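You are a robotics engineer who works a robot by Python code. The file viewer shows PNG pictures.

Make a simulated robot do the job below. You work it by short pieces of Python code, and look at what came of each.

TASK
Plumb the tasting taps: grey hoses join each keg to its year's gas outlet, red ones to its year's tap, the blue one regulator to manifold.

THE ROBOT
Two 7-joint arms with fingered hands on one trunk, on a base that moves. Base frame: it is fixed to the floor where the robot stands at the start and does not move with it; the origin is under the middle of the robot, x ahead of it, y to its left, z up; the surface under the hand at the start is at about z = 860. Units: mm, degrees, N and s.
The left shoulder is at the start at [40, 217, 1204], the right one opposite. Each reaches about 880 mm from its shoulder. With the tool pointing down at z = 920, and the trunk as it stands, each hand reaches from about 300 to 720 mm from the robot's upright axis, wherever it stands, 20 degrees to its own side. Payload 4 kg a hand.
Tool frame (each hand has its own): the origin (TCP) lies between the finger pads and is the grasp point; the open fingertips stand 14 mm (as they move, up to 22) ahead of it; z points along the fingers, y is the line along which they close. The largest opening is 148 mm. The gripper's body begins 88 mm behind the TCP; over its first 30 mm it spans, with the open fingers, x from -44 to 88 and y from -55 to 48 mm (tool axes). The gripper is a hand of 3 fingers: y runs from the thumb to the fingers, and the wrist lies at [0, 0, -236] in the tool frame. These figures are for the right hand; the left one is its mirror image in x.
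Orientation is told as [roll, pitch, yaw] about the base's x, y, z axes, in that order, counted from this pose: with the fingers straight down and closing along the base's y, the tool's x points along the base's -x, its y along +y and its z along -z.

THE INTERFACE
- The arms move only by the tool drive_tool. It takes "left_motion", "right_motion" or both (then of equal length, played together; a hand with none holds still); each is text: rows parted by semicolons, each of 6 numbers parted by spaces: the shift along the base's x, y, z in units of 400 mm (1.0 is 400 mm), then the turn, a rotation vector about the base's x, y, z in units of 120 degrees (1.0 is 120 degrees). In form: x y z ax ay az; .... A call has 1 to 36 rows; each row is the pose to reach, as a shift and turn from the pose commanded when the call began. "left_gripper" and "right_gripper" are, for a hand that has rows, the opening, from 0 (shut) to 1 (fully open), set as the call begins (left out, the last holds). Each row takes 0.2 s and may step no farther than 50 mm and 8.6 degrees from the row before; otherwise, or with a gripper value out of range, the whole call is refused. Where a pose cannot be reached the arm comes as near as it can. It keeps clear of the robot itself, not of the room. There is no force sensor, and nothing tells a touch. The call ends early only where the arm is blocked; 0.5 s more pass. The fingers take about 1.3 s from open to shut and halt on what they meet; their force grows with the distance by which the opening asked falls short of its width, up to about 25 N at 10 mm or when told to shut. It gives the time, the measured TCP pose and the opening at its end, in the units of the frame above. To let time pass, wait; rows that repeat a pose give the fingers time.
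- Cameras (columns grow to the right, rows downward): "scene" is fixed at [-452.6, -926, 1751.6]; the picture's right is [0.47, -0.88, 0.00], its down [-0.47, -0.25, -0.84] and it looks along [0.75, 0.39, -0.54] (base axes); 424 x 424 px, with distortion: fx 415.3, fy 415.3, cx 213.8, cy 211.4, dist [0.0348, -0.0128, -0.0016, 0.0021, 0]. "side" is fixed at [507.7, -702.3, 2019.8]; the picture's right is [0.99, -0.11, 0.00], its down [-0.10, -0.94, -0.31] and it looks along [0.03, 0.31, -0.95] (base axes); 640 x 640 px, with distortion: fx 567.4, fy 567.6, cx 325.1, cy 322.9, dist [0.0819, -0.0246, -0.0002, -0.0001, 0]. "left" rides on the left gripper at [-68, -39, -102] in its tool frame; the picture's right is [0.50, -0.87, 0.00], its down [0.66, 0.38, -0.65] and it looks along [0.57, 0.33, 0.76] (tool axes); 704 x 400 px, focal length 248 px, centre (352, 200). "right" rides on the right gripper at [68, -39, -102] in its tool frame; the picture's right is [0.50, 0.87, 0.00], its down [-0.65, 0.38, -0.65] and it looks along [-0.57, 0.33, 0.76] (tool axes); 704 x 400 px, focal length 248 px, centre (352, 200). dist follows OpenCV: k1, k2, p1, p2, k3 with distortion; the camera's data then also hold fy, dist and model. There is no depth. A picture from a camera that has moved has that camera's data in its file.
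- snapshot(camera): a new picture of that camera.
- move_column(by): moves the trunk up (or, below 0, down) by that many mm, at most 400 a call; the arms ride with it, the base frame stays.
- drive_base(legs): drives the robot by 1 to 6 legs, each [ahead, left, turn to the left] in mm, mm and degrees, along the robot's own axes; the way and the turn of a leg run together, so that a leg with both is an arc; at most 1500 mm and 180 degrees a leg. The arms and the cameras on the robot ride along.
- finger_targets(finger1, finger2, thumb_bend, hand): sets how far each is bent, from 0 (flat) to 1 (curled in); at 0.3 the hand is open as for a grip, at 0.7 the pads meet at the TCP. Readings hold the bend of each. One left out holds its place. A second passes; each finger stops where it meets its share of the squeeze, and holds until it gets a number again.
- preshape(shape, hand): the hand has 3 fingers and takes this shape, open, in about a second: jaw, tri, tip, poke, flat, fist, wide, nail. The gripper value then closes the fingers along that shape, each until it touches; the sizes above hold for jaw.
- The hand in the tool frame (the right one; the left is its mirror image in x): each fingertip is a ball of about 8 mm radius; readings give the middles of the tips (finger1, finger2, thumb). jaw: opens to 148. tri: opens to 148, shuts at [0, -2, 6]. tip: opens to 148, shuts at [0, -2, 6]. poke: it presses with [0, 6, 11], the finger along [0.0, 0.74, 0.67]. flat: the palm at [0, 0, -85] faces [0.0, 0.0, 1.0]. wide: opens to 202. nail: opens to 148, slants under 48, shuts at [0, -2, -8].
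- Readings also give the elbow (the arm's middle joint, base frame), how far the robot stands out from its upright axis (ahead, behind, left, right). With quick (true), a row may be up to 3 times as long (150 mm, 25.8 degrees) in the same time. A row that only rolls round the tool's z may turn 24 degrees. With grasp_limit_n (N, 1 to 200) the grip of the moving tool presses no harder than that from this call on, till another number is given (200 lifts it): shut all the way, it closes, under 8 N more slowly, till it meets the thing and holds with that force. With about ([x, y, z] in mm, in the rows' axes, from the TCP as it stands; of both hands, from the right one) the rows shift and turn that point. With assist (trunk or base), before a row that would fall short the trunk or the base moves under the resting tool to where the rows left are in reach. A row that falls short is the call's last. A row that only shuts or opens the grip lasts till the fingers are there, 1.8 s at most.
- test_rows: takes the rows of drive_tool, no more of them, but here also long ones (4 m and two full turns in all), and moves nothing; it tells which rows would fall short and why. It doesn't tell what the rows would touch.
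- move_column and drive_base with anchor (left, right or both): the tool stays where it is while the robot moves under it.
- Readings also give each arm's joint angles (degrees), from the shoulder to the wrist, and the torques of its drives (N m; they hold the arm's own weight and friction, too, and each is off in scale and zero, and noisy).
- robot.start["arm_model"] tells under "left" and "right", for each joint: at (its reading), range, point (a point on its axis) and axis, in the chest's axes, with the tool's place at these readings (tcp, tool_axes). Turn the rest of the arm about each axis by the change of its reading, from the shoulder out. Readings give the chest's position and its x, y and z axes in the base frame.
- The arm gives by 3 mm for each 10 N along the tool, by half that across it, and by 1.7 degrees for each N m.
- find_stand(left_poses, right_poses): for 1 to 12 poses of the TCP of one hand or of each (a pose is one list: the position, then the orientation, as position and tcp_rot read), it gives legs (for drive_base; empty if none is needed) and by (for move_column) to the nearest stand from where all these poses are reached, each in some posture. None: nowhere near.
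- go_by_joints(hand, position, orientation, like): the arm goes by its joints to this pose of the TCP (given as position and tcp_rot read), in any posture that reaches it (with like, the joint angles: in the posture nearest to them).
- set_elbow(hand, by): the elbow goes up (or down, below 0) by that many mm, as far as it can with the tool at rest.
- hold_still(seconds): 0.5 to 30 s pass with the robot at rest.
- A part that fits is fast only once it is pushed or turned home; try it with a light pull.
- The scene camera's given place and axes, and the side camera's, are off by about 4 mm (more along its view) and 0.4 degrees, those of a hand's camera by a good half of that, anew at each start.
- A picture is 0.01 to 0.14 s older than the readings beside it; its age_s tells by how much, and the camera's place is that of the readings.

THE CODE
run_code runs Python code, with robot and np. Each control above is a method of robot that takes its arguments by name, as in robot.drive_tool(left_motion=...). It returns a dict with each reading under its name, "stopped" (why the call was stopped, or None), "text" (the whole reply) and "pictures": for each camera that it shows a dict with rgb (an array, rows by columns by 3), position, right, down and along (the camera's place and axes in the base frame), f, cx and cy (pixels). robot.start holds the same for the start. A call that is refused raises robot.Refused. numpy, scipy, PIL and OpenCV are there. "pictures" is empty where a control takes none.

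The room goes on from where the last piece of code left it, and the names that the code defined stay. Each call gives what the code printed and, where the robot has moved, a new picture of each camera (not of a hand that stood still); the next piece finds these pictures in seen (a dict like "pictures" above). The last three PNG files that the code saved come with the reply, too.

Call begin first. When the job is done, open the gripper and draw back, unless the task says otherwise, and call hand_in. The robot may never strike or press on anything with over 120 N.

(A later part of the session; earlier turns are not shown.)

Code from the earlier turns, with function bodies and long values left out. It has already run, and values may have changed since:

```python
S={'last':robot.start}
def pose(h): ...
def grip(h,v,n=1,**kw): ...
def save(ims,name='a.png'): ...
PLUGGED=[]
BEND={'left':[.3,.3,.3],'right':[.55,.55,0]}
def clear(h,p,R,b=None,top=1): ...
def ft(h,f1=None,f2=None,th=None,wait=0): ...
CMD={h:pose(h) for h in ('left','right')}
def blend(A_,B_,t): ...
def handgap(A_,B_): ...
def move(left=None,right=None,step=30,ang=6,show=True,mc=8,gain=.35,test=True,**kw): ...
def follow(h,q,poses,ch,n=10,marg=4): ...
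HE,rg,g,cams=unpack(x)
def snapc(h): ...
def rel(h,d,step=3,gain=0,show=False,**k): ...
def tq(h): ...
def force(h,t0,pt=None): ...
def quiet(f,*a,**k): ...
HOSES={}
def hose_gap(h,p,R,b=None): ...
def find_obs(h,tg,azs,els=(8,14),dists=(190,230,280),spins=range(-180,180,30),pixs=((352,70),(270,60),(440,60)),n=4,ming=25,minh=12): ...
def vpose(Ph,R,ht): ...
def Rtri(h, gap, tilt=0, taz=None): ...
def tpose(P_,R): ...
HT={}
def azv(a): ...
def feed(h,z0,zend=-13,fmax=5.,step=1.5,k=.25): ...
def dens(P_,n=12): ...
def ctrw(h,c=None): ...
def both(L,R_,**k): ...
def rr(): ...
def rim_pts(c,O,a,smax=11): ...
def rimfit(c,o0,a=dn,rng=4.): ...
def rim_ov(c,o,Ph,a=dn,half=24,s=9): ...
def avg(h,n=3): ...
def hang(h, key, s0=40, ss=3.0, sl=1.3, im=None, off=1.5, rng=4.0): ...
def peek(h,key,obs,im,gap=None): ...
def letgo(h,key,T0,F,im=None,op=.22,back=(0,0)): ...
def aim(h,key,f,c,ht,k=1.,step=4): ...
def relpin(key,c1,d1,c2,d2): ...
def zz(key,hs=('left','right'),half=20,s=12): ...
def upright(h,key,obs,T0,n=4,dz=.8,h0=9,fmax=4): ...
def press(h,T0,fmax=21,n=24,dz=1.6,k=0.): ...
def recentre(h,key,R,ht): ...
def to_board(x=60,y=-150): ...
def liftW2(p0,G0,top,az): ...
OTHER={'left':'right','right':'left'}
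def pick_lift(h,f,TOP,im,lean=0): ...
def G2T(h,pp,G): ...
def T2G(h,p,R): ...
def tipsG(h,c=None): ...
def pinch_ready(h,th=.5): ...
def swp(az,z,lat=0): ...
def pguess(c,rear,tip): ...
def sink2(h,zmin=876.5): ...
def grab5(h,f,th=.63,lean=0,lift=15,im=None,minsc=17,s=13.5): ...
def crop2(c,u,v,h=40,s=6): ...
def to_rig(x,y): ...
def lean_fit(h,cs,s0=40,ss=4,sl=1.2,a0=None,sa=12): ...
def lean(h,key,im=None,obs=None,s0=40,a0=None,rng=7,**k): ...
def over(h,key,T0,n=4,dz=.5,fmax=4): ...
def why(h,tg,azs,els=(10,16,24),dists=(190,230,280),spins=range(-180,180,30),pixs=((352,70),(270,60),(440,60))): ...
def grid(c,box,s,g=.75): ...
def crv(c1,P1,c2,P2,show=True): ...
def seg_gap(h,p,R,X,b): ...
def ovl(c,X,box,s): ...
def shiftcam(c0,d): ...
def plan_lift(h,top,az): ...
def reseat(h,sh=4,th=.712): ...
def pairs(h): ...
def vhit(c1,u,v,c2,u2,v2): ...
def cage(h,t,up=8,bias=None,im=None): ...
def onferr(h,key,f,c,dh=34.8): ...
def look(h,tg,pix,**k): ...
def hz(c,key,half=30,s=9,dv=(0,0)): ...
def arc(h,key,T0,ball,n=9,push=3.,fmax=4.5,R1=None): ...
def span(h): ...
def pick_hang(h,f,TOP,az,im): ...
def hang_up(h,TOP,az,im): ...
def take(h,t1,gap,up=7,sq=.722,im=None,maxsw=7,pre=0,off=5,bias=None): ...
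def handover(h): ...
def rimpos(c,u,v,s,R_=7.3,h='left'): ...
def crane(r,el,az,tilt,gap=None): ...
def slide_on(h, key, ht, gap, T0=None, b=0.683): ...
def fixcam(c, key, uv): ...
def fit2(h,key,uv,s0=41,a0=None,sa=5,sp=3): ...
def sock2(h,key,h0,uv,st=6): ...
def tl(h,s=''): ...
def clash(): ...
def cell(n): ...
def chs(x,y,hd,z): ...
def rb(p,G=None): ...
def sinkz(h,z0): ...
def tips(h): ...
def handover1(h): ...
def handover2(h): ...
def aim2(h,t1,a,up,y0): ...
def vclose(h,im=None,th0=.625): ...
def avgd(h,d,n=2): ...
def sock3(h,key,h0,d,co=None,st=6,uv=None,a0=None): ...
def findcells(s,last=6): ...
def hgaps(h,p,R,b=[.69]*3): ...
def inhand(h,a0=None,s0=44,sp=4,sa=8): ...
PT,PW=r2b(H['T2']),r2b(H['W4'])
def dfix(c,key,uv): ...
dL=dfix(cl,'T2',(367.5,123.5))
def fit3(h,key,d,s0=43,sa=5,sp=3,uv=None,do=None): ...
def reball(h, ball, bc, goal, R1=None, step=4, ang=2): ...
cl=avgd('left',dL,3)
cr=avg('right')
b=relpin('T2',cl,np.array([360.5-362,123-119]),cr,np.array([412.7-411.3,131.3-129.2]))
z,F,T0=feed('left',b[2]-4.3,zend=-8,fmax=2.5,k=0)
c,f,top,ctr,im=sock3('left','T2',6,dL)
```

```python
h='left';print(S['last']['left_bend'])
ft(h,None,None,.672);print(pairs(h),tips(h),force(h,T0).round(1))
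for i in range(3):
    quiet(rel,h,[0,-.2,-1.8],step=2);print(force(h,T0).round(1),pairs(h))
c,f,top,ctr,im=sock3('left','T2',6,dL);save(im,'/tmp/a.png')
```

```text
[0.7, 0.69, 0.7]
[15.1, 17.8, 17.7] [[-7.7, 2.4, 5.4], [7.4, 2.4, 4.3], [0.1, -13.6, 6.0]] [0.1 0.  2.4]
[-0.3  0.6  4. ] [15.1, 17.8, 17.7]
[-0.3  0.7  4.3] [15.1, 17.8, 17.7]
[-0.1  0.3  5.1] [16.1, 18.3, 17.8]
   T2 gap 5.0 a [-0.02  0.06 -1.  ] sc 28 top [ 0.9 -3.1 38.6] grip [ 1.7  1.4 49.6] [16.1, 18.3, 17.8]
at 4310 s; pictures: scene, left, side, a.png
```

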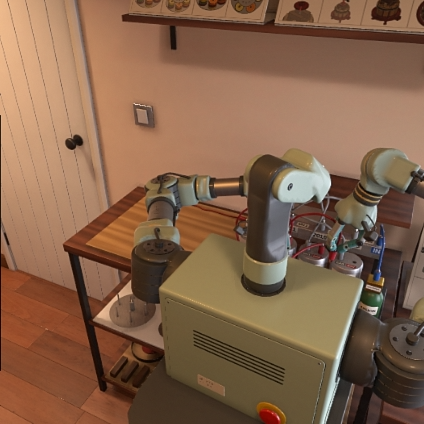

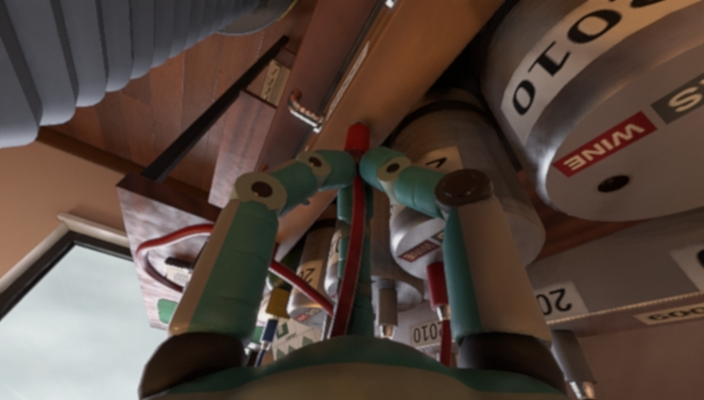

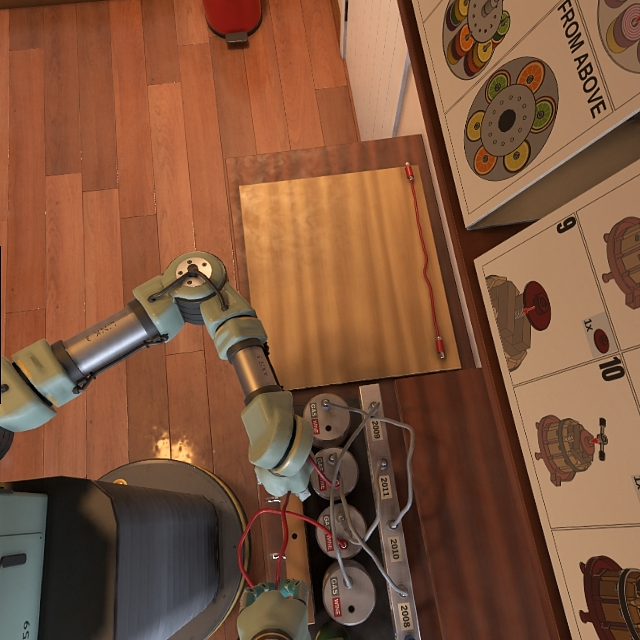

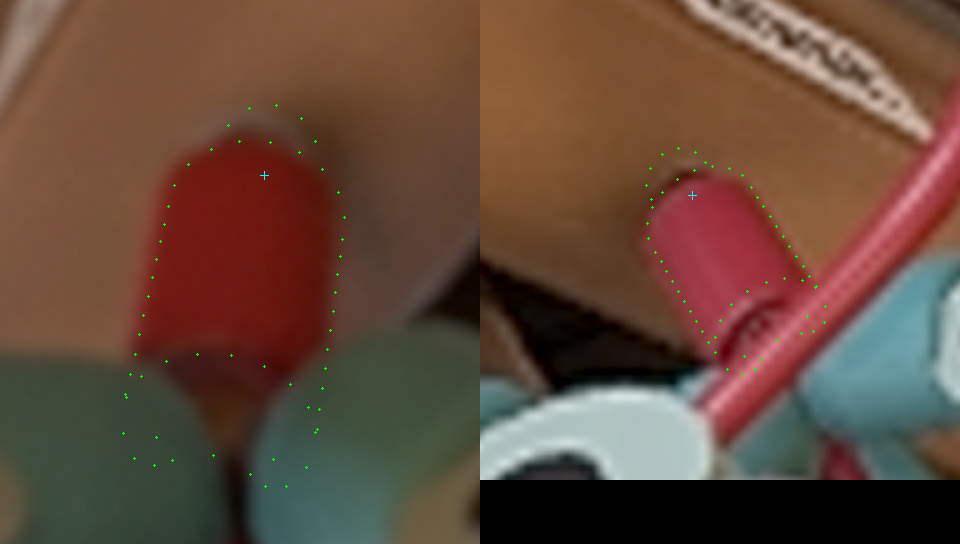

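```python
quiet(rel,h,[-.6,-.8,1.],step=2)
ft(h,.70,.70,.655);print(pairs(h),tips(h),force(h,T0).round(1))
for i in range(4):
    quiet(rel,h,[0,0,-1.6],step=2);F=force(h,T0);print(F.round(1),pairs(h))
    if F[2]>5: break
c,f,top,ctr,im=sock3('left','T2',5,dL);save(im,'/tmp/a.png')
```

```text
[14.9, 22.9, 23.6] [[-7.1, 4.1, 5.6], [7.8, 4.6, 5.8], [0.0, -17.7, 6.1]] [-0.1  0.2  1.1]
[-0.6  0.5  1.7] [14.9, 22.9, 23.6]
[-0.2  0.5  1.4] [14.9, 22.9, 23.6]
[-0.2 -0.1  1. ] [14.9, 22.9, 23.6]
[-0.7  0.6  2. ] [14.9, 22.9, 23.6]
   T2 gap 5.2 a [ 0.17  0.04 -0.98] sc 23 top [-5.2 -1.7 38.3] grip [ 2.4  2.2 41.2] [14.9, 22.9, 23.6]
at 4314 s; pictures: scene, left, side, a.png
```

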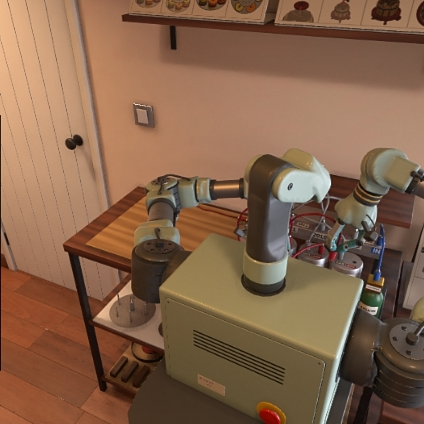

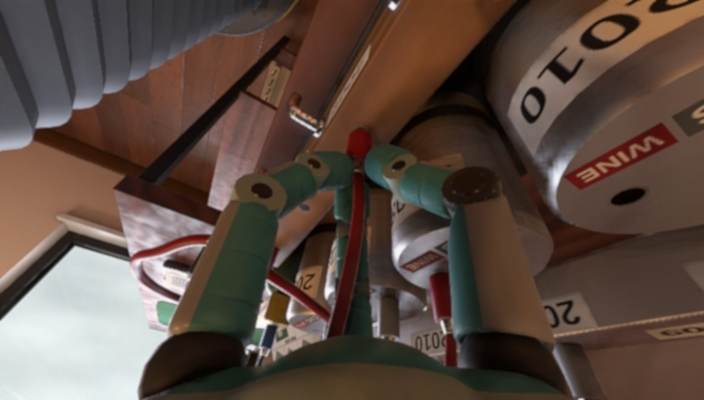

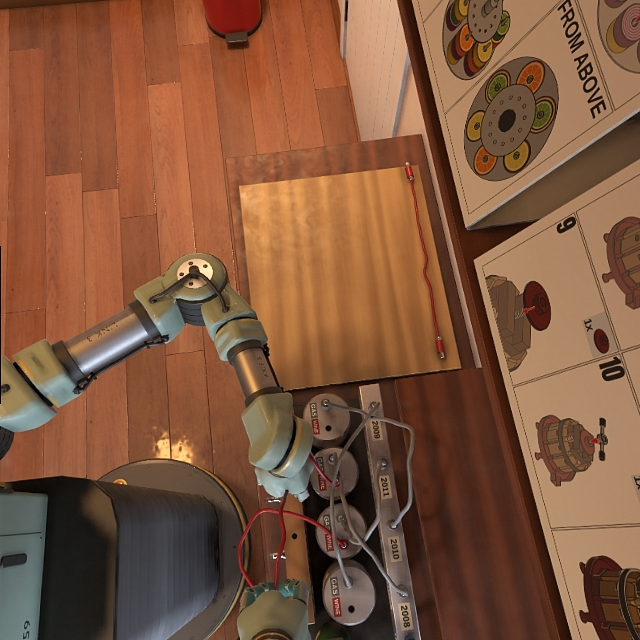

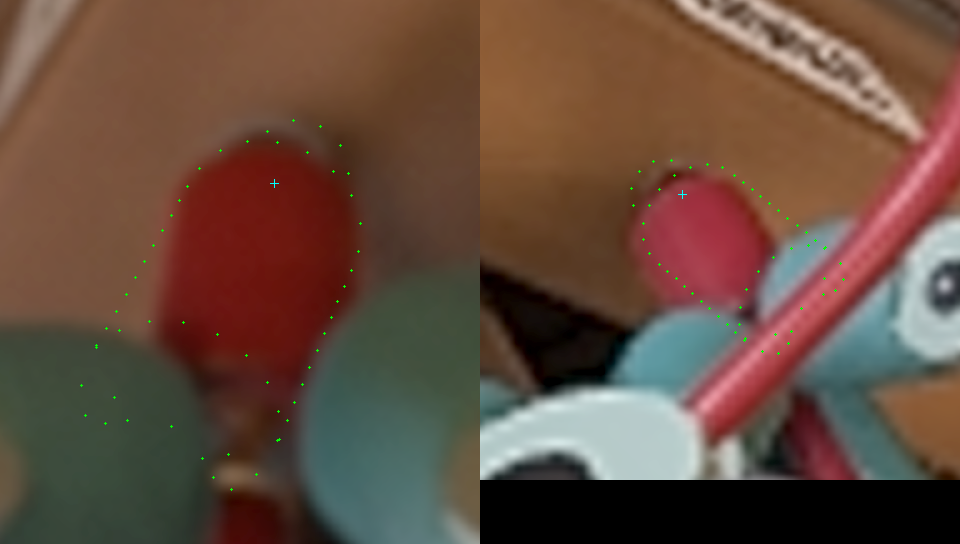

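```python
quiet(rel,h,[-.8,0,0],step=2)
ft(h,.715,.715,.675);ft(h,None,None,.70);print(pairs(h),tips(h),force(h,T0).round(1))
F=press(h,T0,fmax=10,dz=1.2,k=.12)
c,f,top,ctr,im=sock3('left','T2',3,dL,st=3);save(im,'/tmp/a.png')
```

```text
[13.5, 18.2, 19.5] [[-6.1, 6.4, 5.6], [7.3, 7.8, 6.7], [0.7, -10.5, 6.5]] [-0.1  0.6  1.2]
  press [2.6, 3.6, 6.7, 7.3, 8.0, 11.9] lat [-2.7  2.7]
   T2 gap 5.7 a [ 0.04 -0.07 -1.  ] sc 20 top [-1.1  1.9 39.3] grip [ 0.5 -3.9 40.3] [16.5, 12.9, 17.7]
at 4321 s; pictures: scene, left, side, a.png
```

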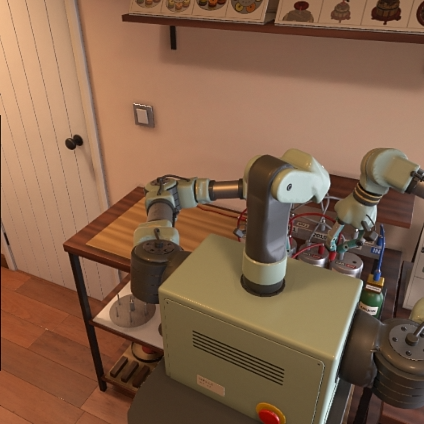

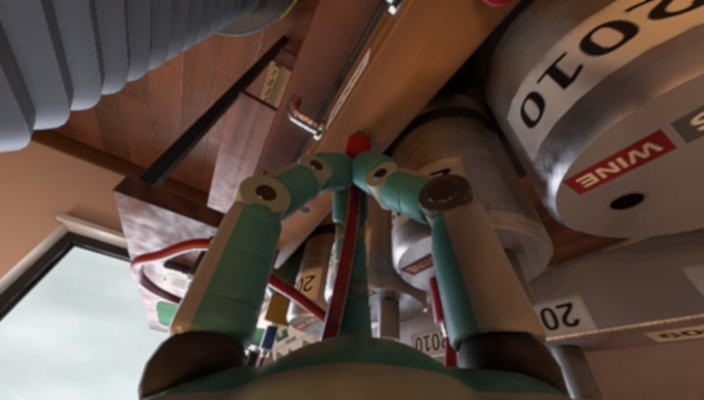

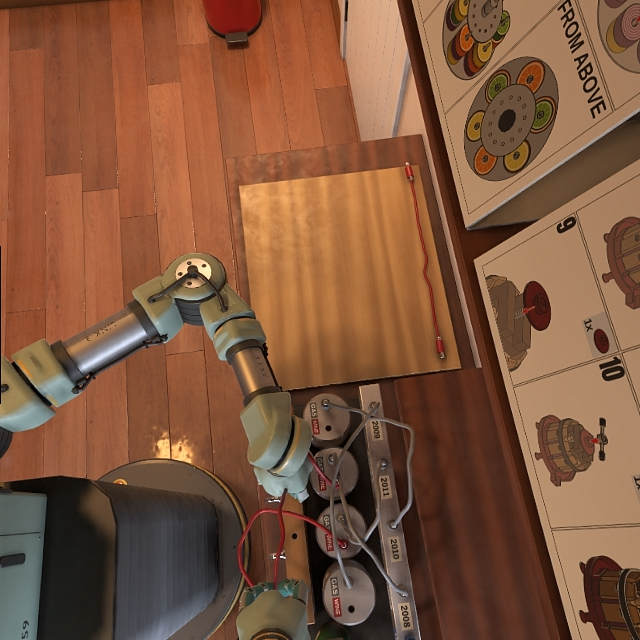

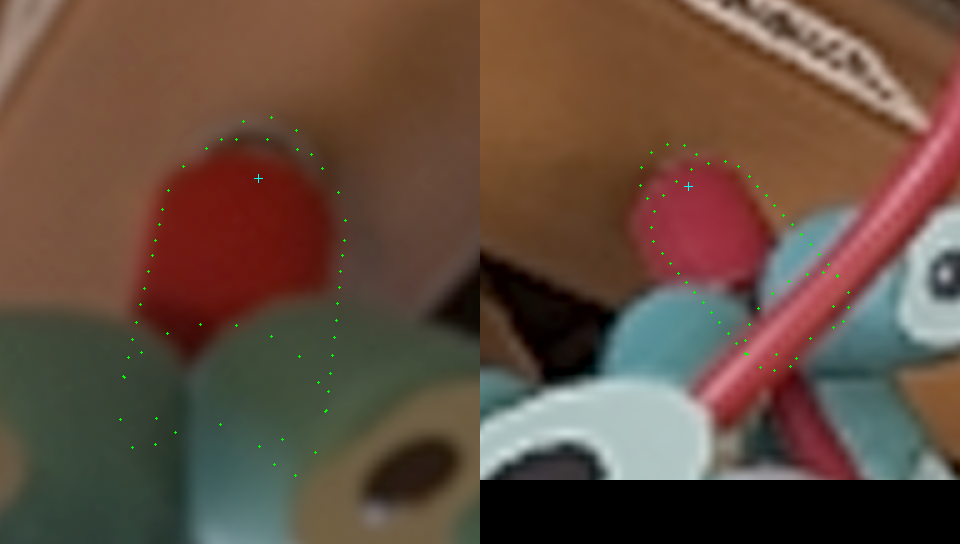

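```python
for i in range(4):
    quiet(rel,h,[-.7,1.1,.35],step=3);F=force(h,T0);print(F.round(1),pairs(h))
    if F[1]<0.3: break
c,f,top,ctr,im=sock3('left','T2',3,dL,st=3);save(im,'/tmp/a.png')
```

```text
[-2.   1.5 11. ] [16.5, 12.9, 17.7]
[-0.4  0.9  9.2] [16.5, 12.9, 17.7]
[1.2 0.3 5.9] [16.8, 13.8, 19.1]
   T2 gap 1.9 a [-0.09  0.13 -0.99] sc 19 top [ 3.7 -5.2 35.1] grip [-0.1 -0.2 39.7] [16.8, 13.8, 19.1]
at 4323 s; pictures: scene, left, side, a.png
```

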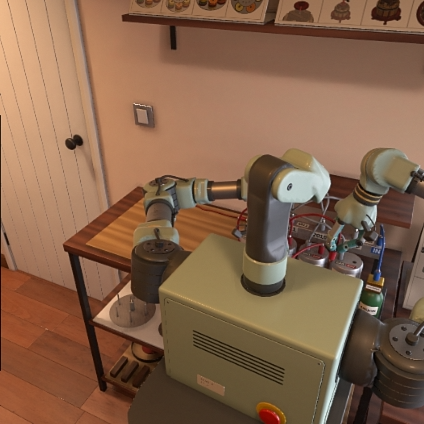

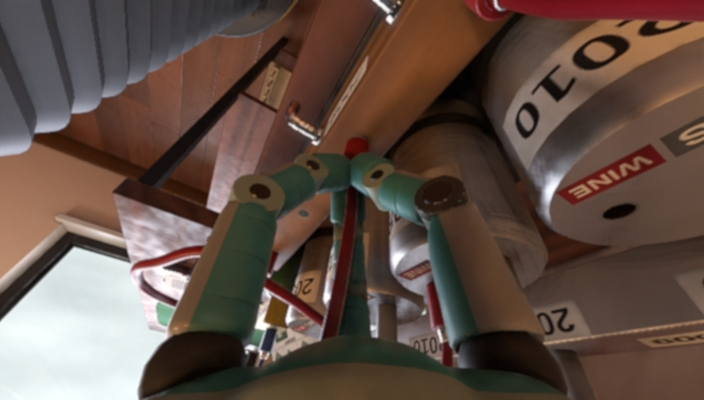

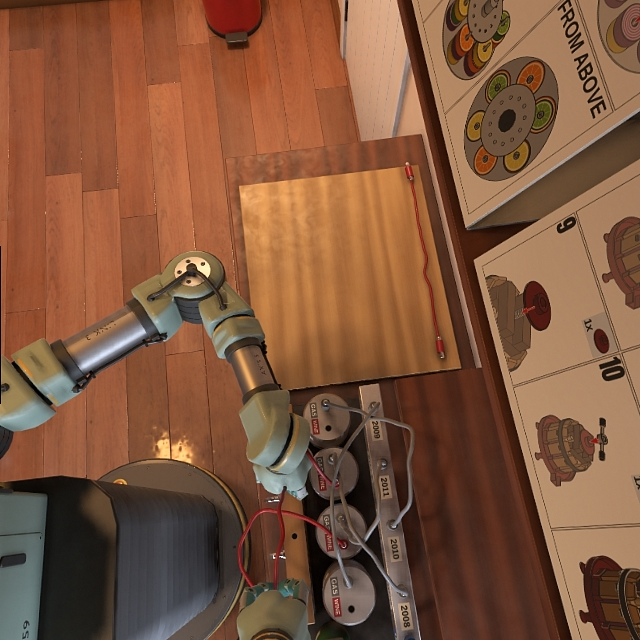

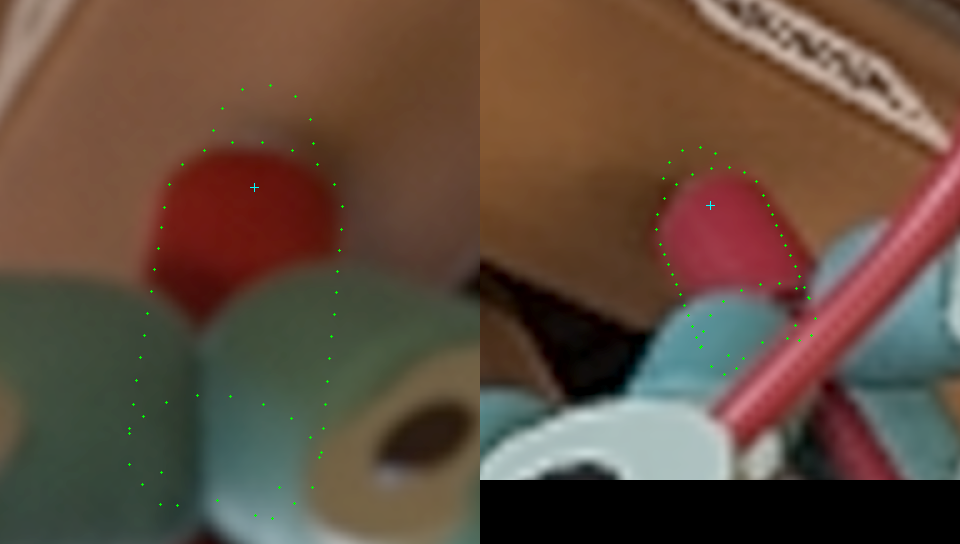

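```python
F=press(h,T0,fmax=25,dz=1.3,k=.15)
c,f,top,ctr,im=sock3('left','T2',1,dL,st=3);save(im,'/tmp/a.png')
```

```text
press [5.5, 7.5, 4.4, 7.3, 8.8, 9.4, 12.6, 13.4, 15.8, 17.6, 19.5, 22.2, 23.9, 24.8, 25.4] lat [ 0.8 -0.2]
   T2 gap 0.2 a [-0.14 -0.11 -0.98] sc 18 top [ 4.8  3.  33.4] grip [-1.9  0.6 34.1] [15.5, 15.1, 17.8]
at 4333 s; pictures: scene, left, side, a.png
```

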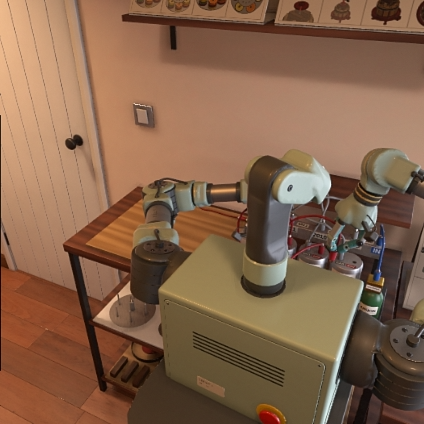

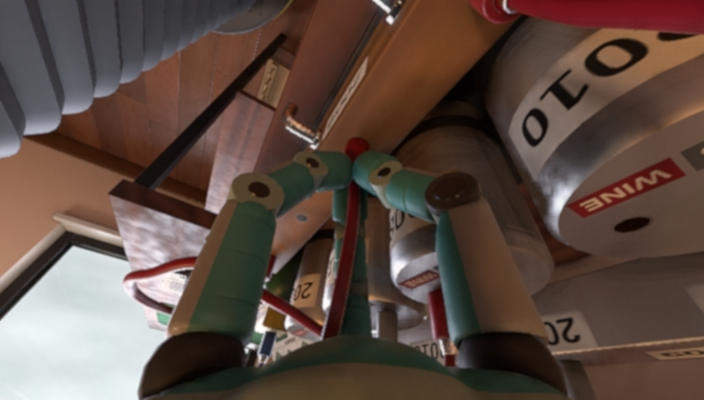

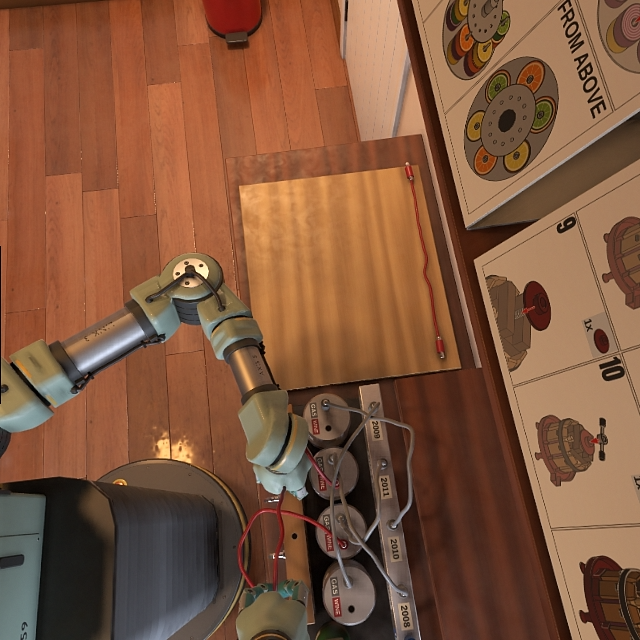

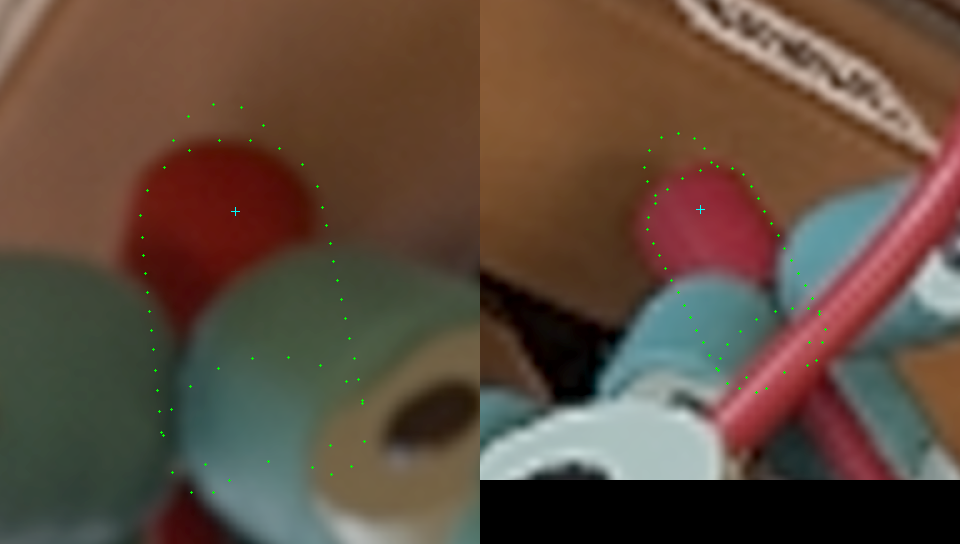

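```python
p,R=pose(h)
for op in (.12,.16,.2,.3): print(op,clear(h,p+dL*[1,1,0]+[0,0,3],R,b=[.7-.385*op]*3))
im=[];letgo(h,'T2',T0,F,None,op=.15)
c,f,top,ctr,im=sock3('left','T2',1,dL,st=3);save(im,'/tmp/a.png')
```

```text
0.12 (16.5, 'keg', 'f2_1')
0.16 (16.3, 'keg', 'f2_1')
0.2 (16.3, 'keg', 'f2_1')
0.3 (15.3, 'keg', 'f3_0')
  pull [13.6, 12.6, 9.0, 6.1, 6.0, 4.6, 3.0, 0.5, -1.9, -4.0]
   T2 gap 2.7 x [ 0.54  0.16  2.73  2.31 -4.17] sc 31.3 holes 1 [-4.43  0.1  -1.48]
   T2 gap 1.4 a [ 0.05 -0.02 -1.  ] sc 31 top [-1.2  0.4 35.1] grip [-3.9  3.1 48.1] [33.1, 33.0, 33.0]
at 4344 s; pictures: scene, left, side, a.png
```

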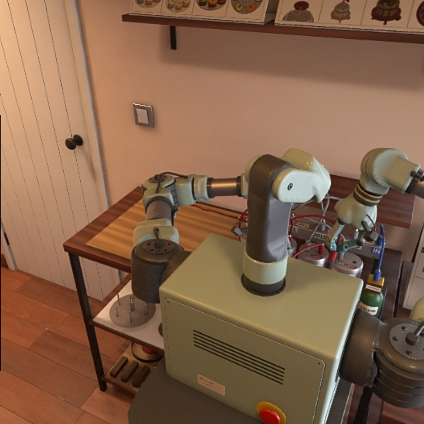

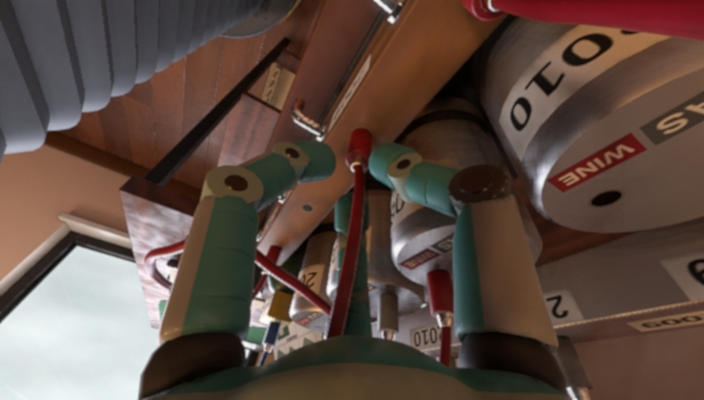

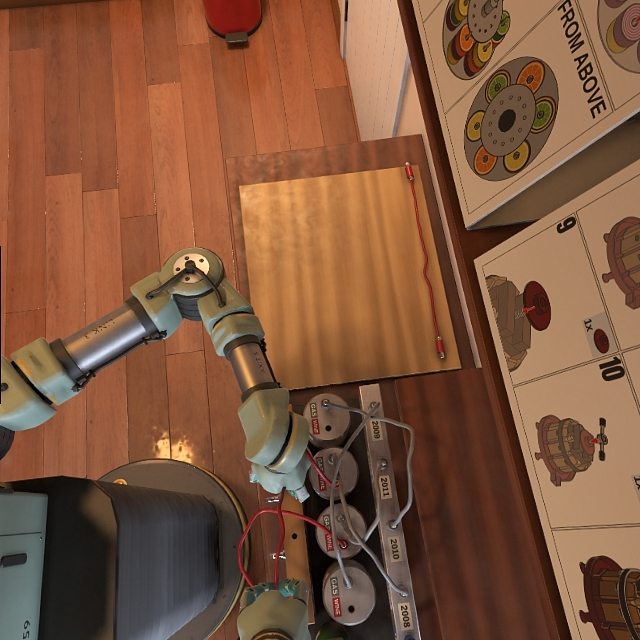

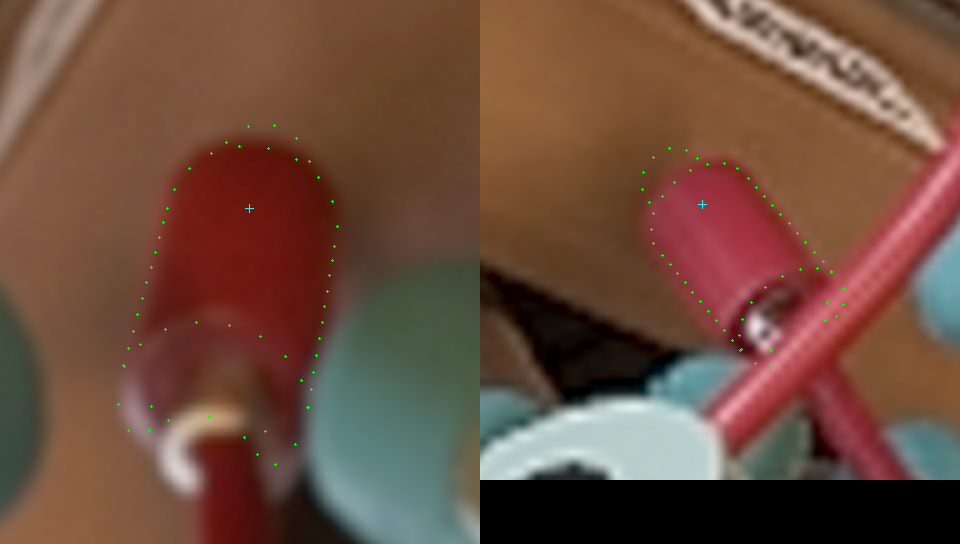

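```python
PLUGGED.append('T2') if isinstance(PLUGGED,list) else PLUGGED.add('T2')
quiet(rel,h,[0,0,15],step=5,gain=.5);grip(h,.28);BEND[h]=[.7-.385*.28]*3;T00=tq(h)
quiet(rel,h,[-3,12,35],step=7,gain=.5);print(force(h,T00).round(1),pairs('right'))
quiet(rel,h,[-15,15,35],step=7,gain=.5);print(force(h,T00).round(1),pairs('right'))
```

```text
[ 0.4 -0.8 -1.2] [14.5, 17.6, 17.5]
[ 0.1 -0.1  0.2] [14.5, 17.6, 17.5]
at 4349 s; pictures: scene, left, side
```

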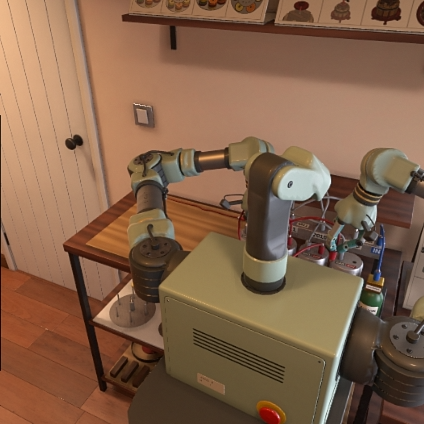

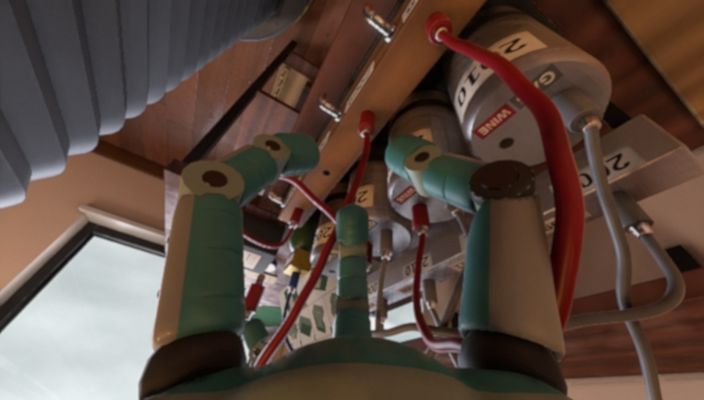

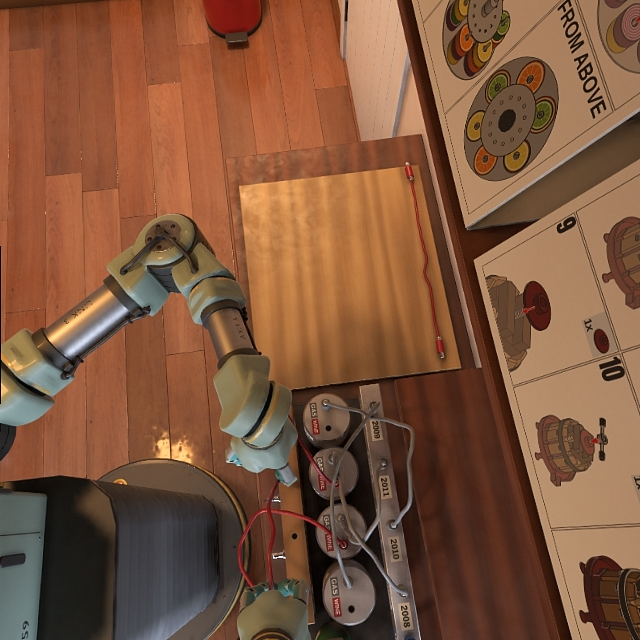

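```python
quiet(rel,h,[-20,0,35],step=8,gain=.5);print(force(h,T00).round(1))
quiet(rel,h,[-30,-5,50],step=10,gain=.5);print(force(h,T00).round(1),pairs('right'),ctrw('left'))
RW=Rtri('right',108,8,230);tgR=tpose(PW+[0,0,55],RW)
print(clear('right',*tgR),hgaps('right',*tgR))
```

```text
[-0.4  0.2  0.5]
[-1.1  1.3  0.1] [14.5, 17.6, 17.5] [ 376.83 -614.51 1163.57]
(24.9, 'plugG4', 'f2_2') {'blue': (-2, 'f3_0')}
at 4353 s; pictures: scene, left, side
```

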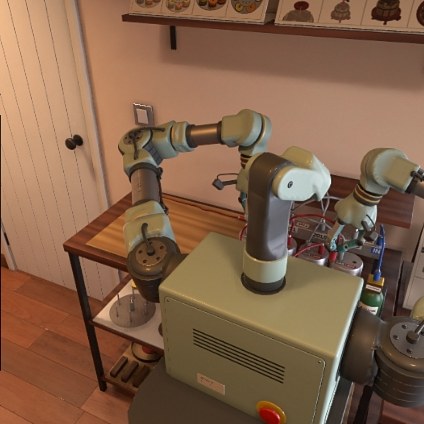

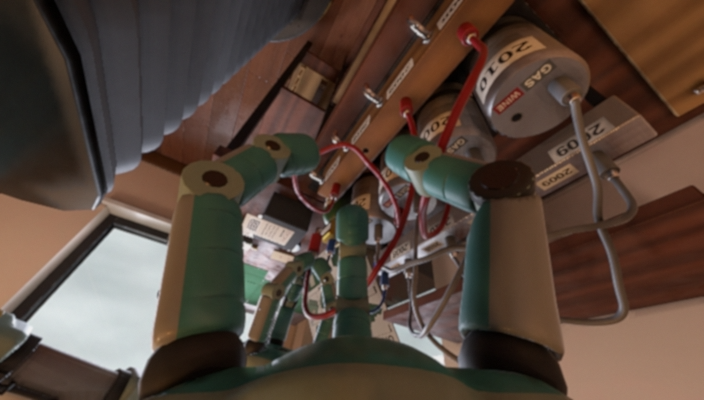

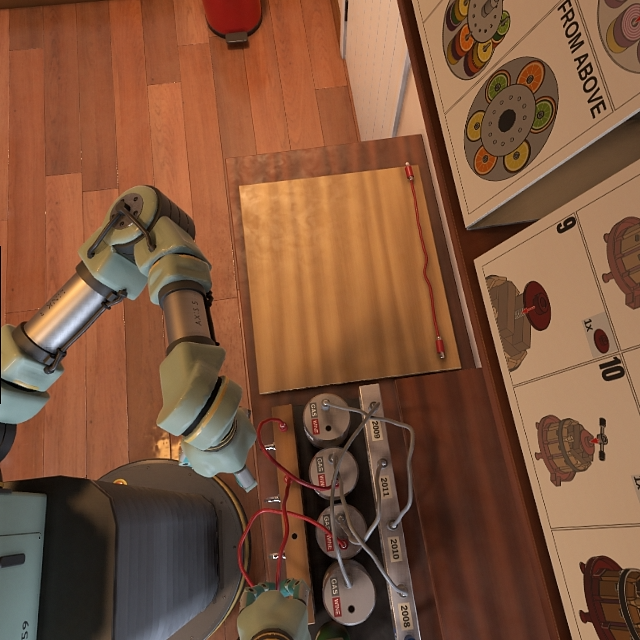

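```python
RW=Rtri('right',108,8,230)
move(right=tpose([480,-835,1118],Rtri('right',100,12,255)),step=6,ang=2,show=False);print(pairs('right'))
move(right=tpose(PW+[-12,0,78],RW),step=5,ang=2,show=False);print(pairs('right'))
cl=snapc('left');cr=avg('right');print(cr['d'],cr.get('nh'))
HOSES['R4']=dens([PT+[0,0,34],[444,-645,1020],[450,-675,1075],[470,-725,1115],[495,-780,1135],[512,-825,1135],PW+[-12,0,90]])
save([hz(cr,'W4',half=40,s=7,dv=(0,10))],'/tmp/a.png')
res=find_obs('left',PW+[0,0,8],azs=(-70,-55,-40,-25,-10),els=(15,25,35),dists=(220,270),n=6)
```

```text
[14.5, 17.6, 17.5]
[14.5, 17.6, 17.5]
[-1.46 -1.08  0.19] 2
  hole px [340.2 116.7]
(-40, 25, 220, -150, (440, 60)) [ 425.01 -840.83 1080.76] [  74.   17.  -71.  132.   82. -106.   -6.] hose 26
(-10, 25, 220, -120, (440, 60)) [ 421.18 -895.41 1048.91] [  98.  -12. -100.  114.   99. -126.   32.] hose 54
(-10, 15, 220, -150, (440, 60)) [ 426.45 -893.95 1064.69] [  93.   -6. -100.  125.   83. -129.   61.] hose 50
(-25, 15, 220, -150, (440, 60)) [ 418.01 -864.8  1064.69] [  79.    8.  -89.  135.   68. -122.   30.] hose 34
(-25, 25, 220, -120, (440, 60)) [ 412.55 -864.84 1048.91] [  89.    0.  -94.  128.   89. -128.   16.] hose 22
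(-10, 15, 220, -120, (440, 60)) [ 417.08 -894.68 1030.74] [  98.  -16. -110.  117.   94. -133.   47.] hose 44
at 4358 s; pictures: scene, right, side, a.png
```

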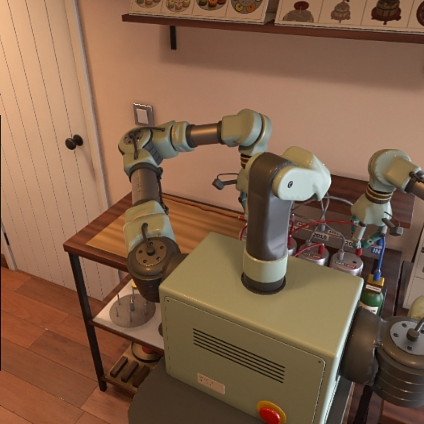

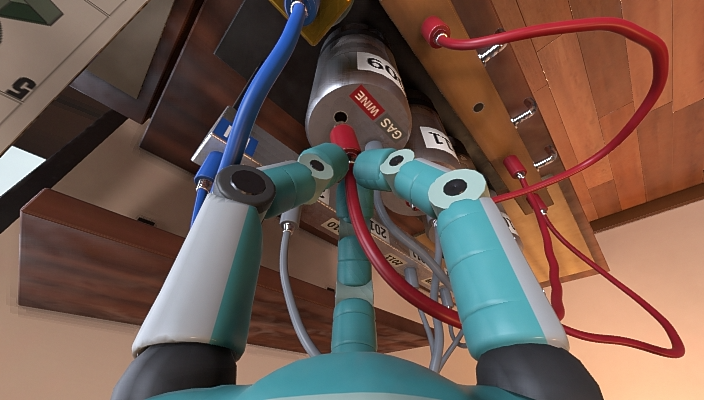

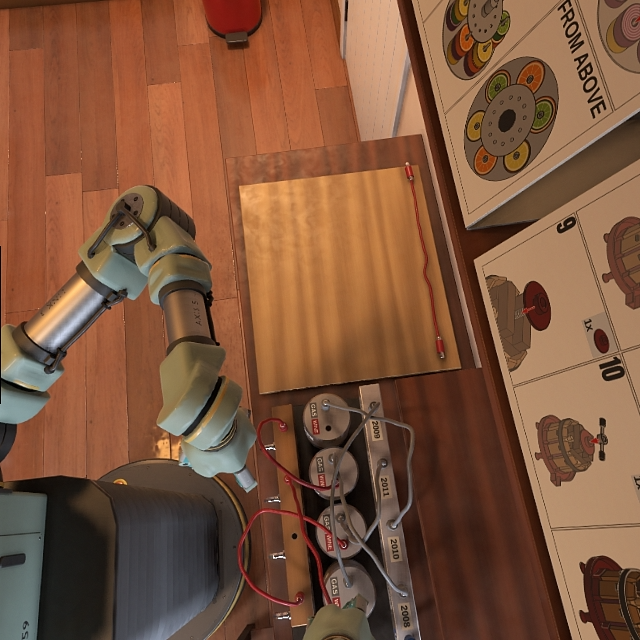

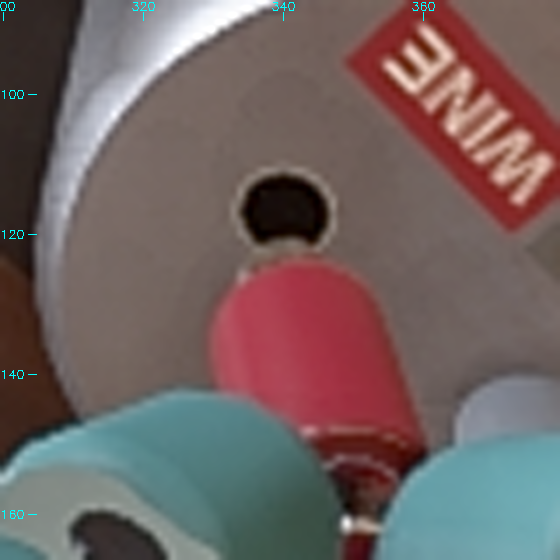

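```python
x=res[0];pO,RO=x[6],x[7];print(RO[:,2],pO+RO@HE['left'][0])
W1_=(pO+[-55,40,70],RO)
def pathchk(h,poses,n=6):
    cur=CMD[h];o=OTHER[h]
    for tg in poses:
        w=[blend(cur,tg,t) for t in np.linspace(0,1,n+1)[1:]]
        print('  clear',[round(clear(h,*x)[0]) for x in w],'hose',[round(hose_gap(h,*x)) for x in w],'hands',[round(handgap(x,CMD[o]) if h=='left' else handgap(CMD[o],x)) for x in w]);cur=tg
    print('  ',follow(h,S['last'][h+'_joint angles'],poses,None))
pathchk('left',[W1_,(pO,RO)])
print(handgap((pO,RO),vpose(PW,Rtri('right',108,10,260),33)))
```

```text
[ 0.48 -0.53 -0.7 ] [ 380.22 -719.17 1109.  ]
  clear [162, 161, 161, 159, 158, 160] hose [29, 36, 53, 73, 73, 79] hands [149, 131, 115, 103, 93, 79]
  clear [145, 130, 116, 102, 88, 74] hose [68, 60, 51, 42, 35, 26] hands [66, 55, 45, 38, 33, 29]
   (array([  74.34,   17.38,  -70.96,  132.02,   81.65, -106.18,   -5.58]), np.float64(12.348588594113384))
24.05787848478859
at 4358 s; pictures: none, as the robot has not moved
```

```python
pO2=pO+[-8,14,12]
for w in ([-30,60,70],[-20,70,80],[-10,60,90]):
    print(w);pathchk('left',[(pO+w,blend(CMD['left'],(pO,RO),.7)[1]),(pO2,RO)])
```

```text
[-30, 60, 70]
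  clear [160, 156, 151, 147, 144, 139] hose [26, 29, 39, 55, 55, 53] hands [148, 127, 108, 91, 76, 64]
  clear [131, 123, 114, 104, 95, 87] hose [46, 42, 38, 36, 33, 31] hands [57, 51, 46, 42, 40, 37]
   (array([  76.23,   19.27,  -70.05,  134.88,   84.8 , -107.17,   -3.5 ]), np.float64(0.006300757451378797))
[-20, 70, 80]
  clear [159, 156, 151, 147, 143, 139] hose [26, 29, 37, 50, 53, 50] hands [149, 129, 109, 91, 73, 60]
  clear [130, 122, 114, 104, 95, 87] hose [43, 36, 33, 32, 31, 31] hands [55, 48, 43, 39, 39, 37]
   (array([  75.96,   19.18,  -69.74,  134.88,   84.94, -107.54,   -3.54]), np.float64(0.006042463322028867))
[-10, 60, 90]
  clear [159, 155, 152, 148, 145, 141] hose [27, 31, 41, 55, 52, 50] hands [146, 124, 103, 81, 62, 47]
  clear [132, 123, 113, 103, 94, 87] hose [42, 35, 32, 31, 31, 31] hands [44, 40, 37, 35, 37, 37]
   (array([  75.97,   19.18,  -69.75,  134.88,   84.94, -107.53,   -3.54]), np.float64(0.006123200997185246))
at 4358 s; pictures: none, as the robot has not moved
```

```python
move(left=(pO+[-30,60,70],blend(CMD['left'],(pO,RO),.7)[1]),step=12,ang=4,show=False)
move(left=(pO2,RO),step=10,ang=4,show=False)
cl=avg('left');cr=avg('right');print(cl['d'],cl.get('nh'),cr['d'],cr.get('nh'),pairs('right'))
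save([hz(cl,'W4',half=45,s=6,dv=(0,15)),hz(cr,'W4',half=30,s=9,dv=(0,10))],'/tmp/a.png')
```

```text
[-2.69 -1.43 -2.18] 1 [-1.72 -0.39  0.96] 1 [14.5, 17.6, 17.5]
  hole px [432.3  53.5]
  hole px [340.9 117.4]
at 4364 s; pictures: scene, left, side, a.png
```

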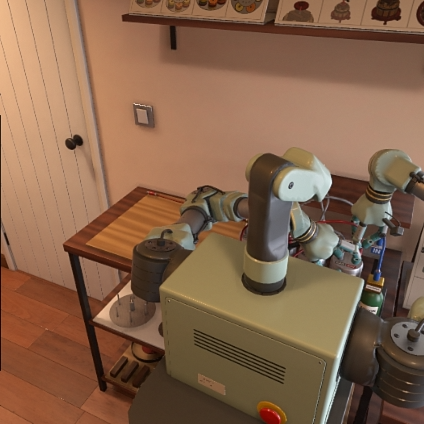

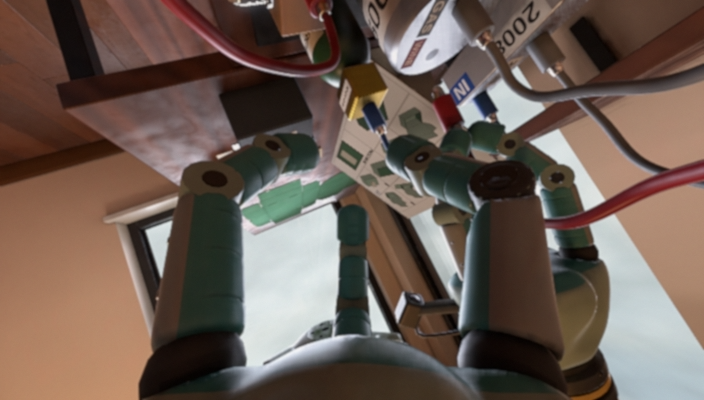

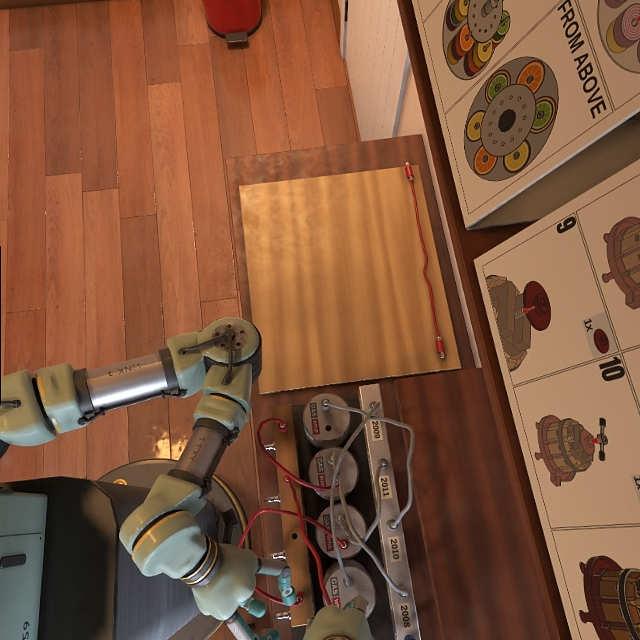

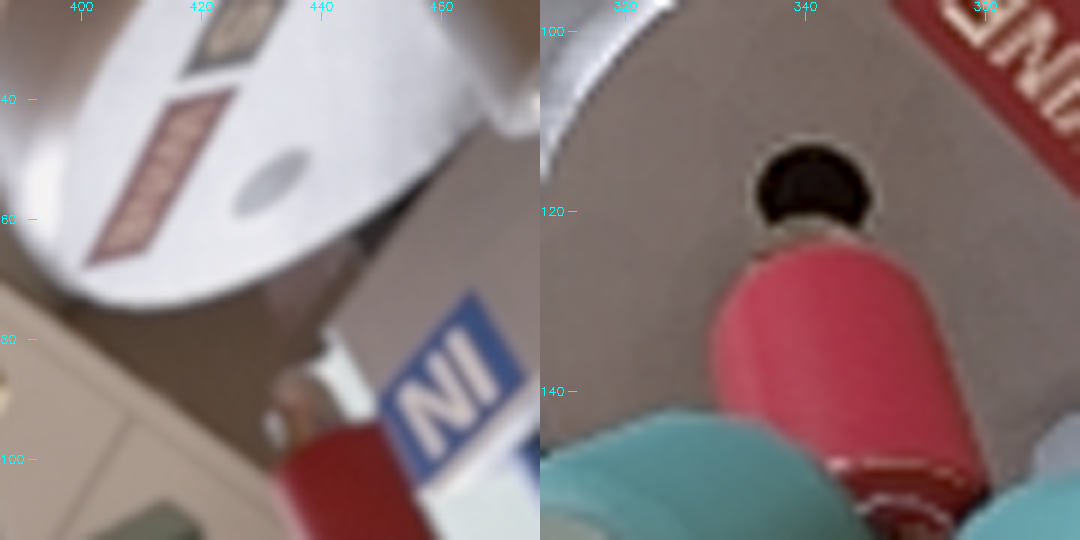

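```python
h='right';uvL=(431.7,53.8)
b=relpin('W4',cl,np.array([436.5-431.7,90.5-53.8]),cr,np.array([340.5-340.9,127.3-117.8]))
HT[h]['aw']=np.array([0.1,-.2,-1.]);co,c,f,ball,im=fit2(h,'W4',uvL,s0=39,sa=6);save(im,'/tmp/a.png');print(ctrw(h,c)-PW)
```

```text
ball [-7.3 -6.9 28.5] [0.3 0.3]
  a [ 0.16 -0.07 -0.99] ball [-7.  -7.2 28.8] ball-ctr [  6.8  -5.8 -49.5] sc 27
[-13.8   -1.4   78.32]
at 4364 s; pictures: a.png
```

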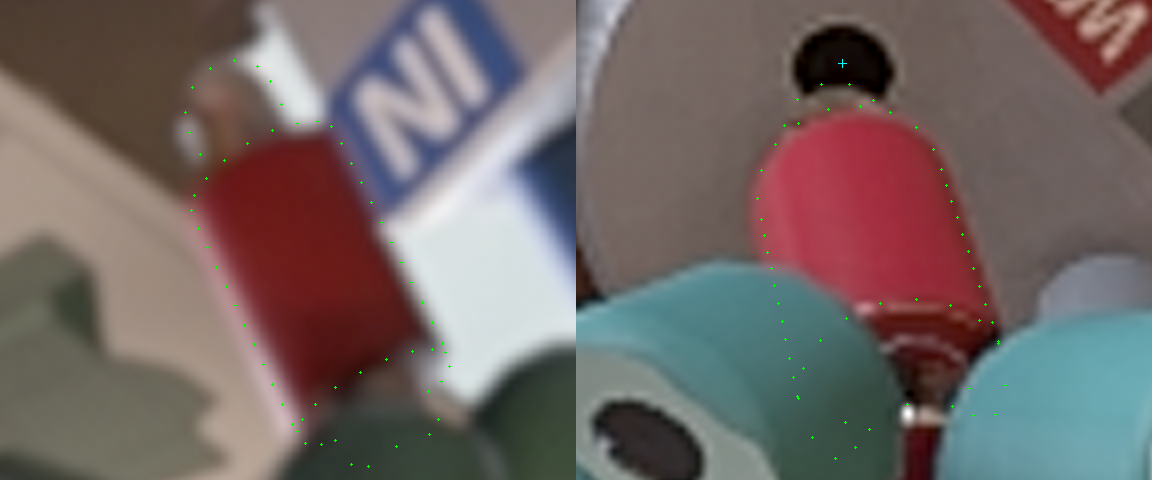

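```python
RW=Rtri('right',108,9,285);T00=tq(h)
reball(h,np.array([-7.1,-7,28.7]),np.array([6.8,-5.8,-49.5]),[0,0,12],RW);print(force(h,T00).round(1),pairs(h))
co,c,f,ball,im=fit2(h,'W4',uvL,s0=41,sa=4);save(im,'/tmp/a.png');print(ctrw(h,c)-PW,c['d'])
cl,cr=co,c;save([hz(cl,'W4',half=30,s=9,dv=(0,15)),hz(cr,'W4',half=30,s=9,dv=(0,10))],'/tmp/b.png')
```

```text
[ 0.  -0.5  0.5] [14.5, 17.6, 17.5]
  a [ 0.06 -0.02 -1.  ] ball [ 0.6 -0.1 12.3] ball-ctr [  0.9  -3.1 -49.7] sc 29
[-0.28  3.04 61.92] [-1.52 -0.61  0.37]
  hole px [431.7  53.8]
  hole px [338.9 118.2]
at 4366 s; pictures: scene, right, side, a.png, b.png
```

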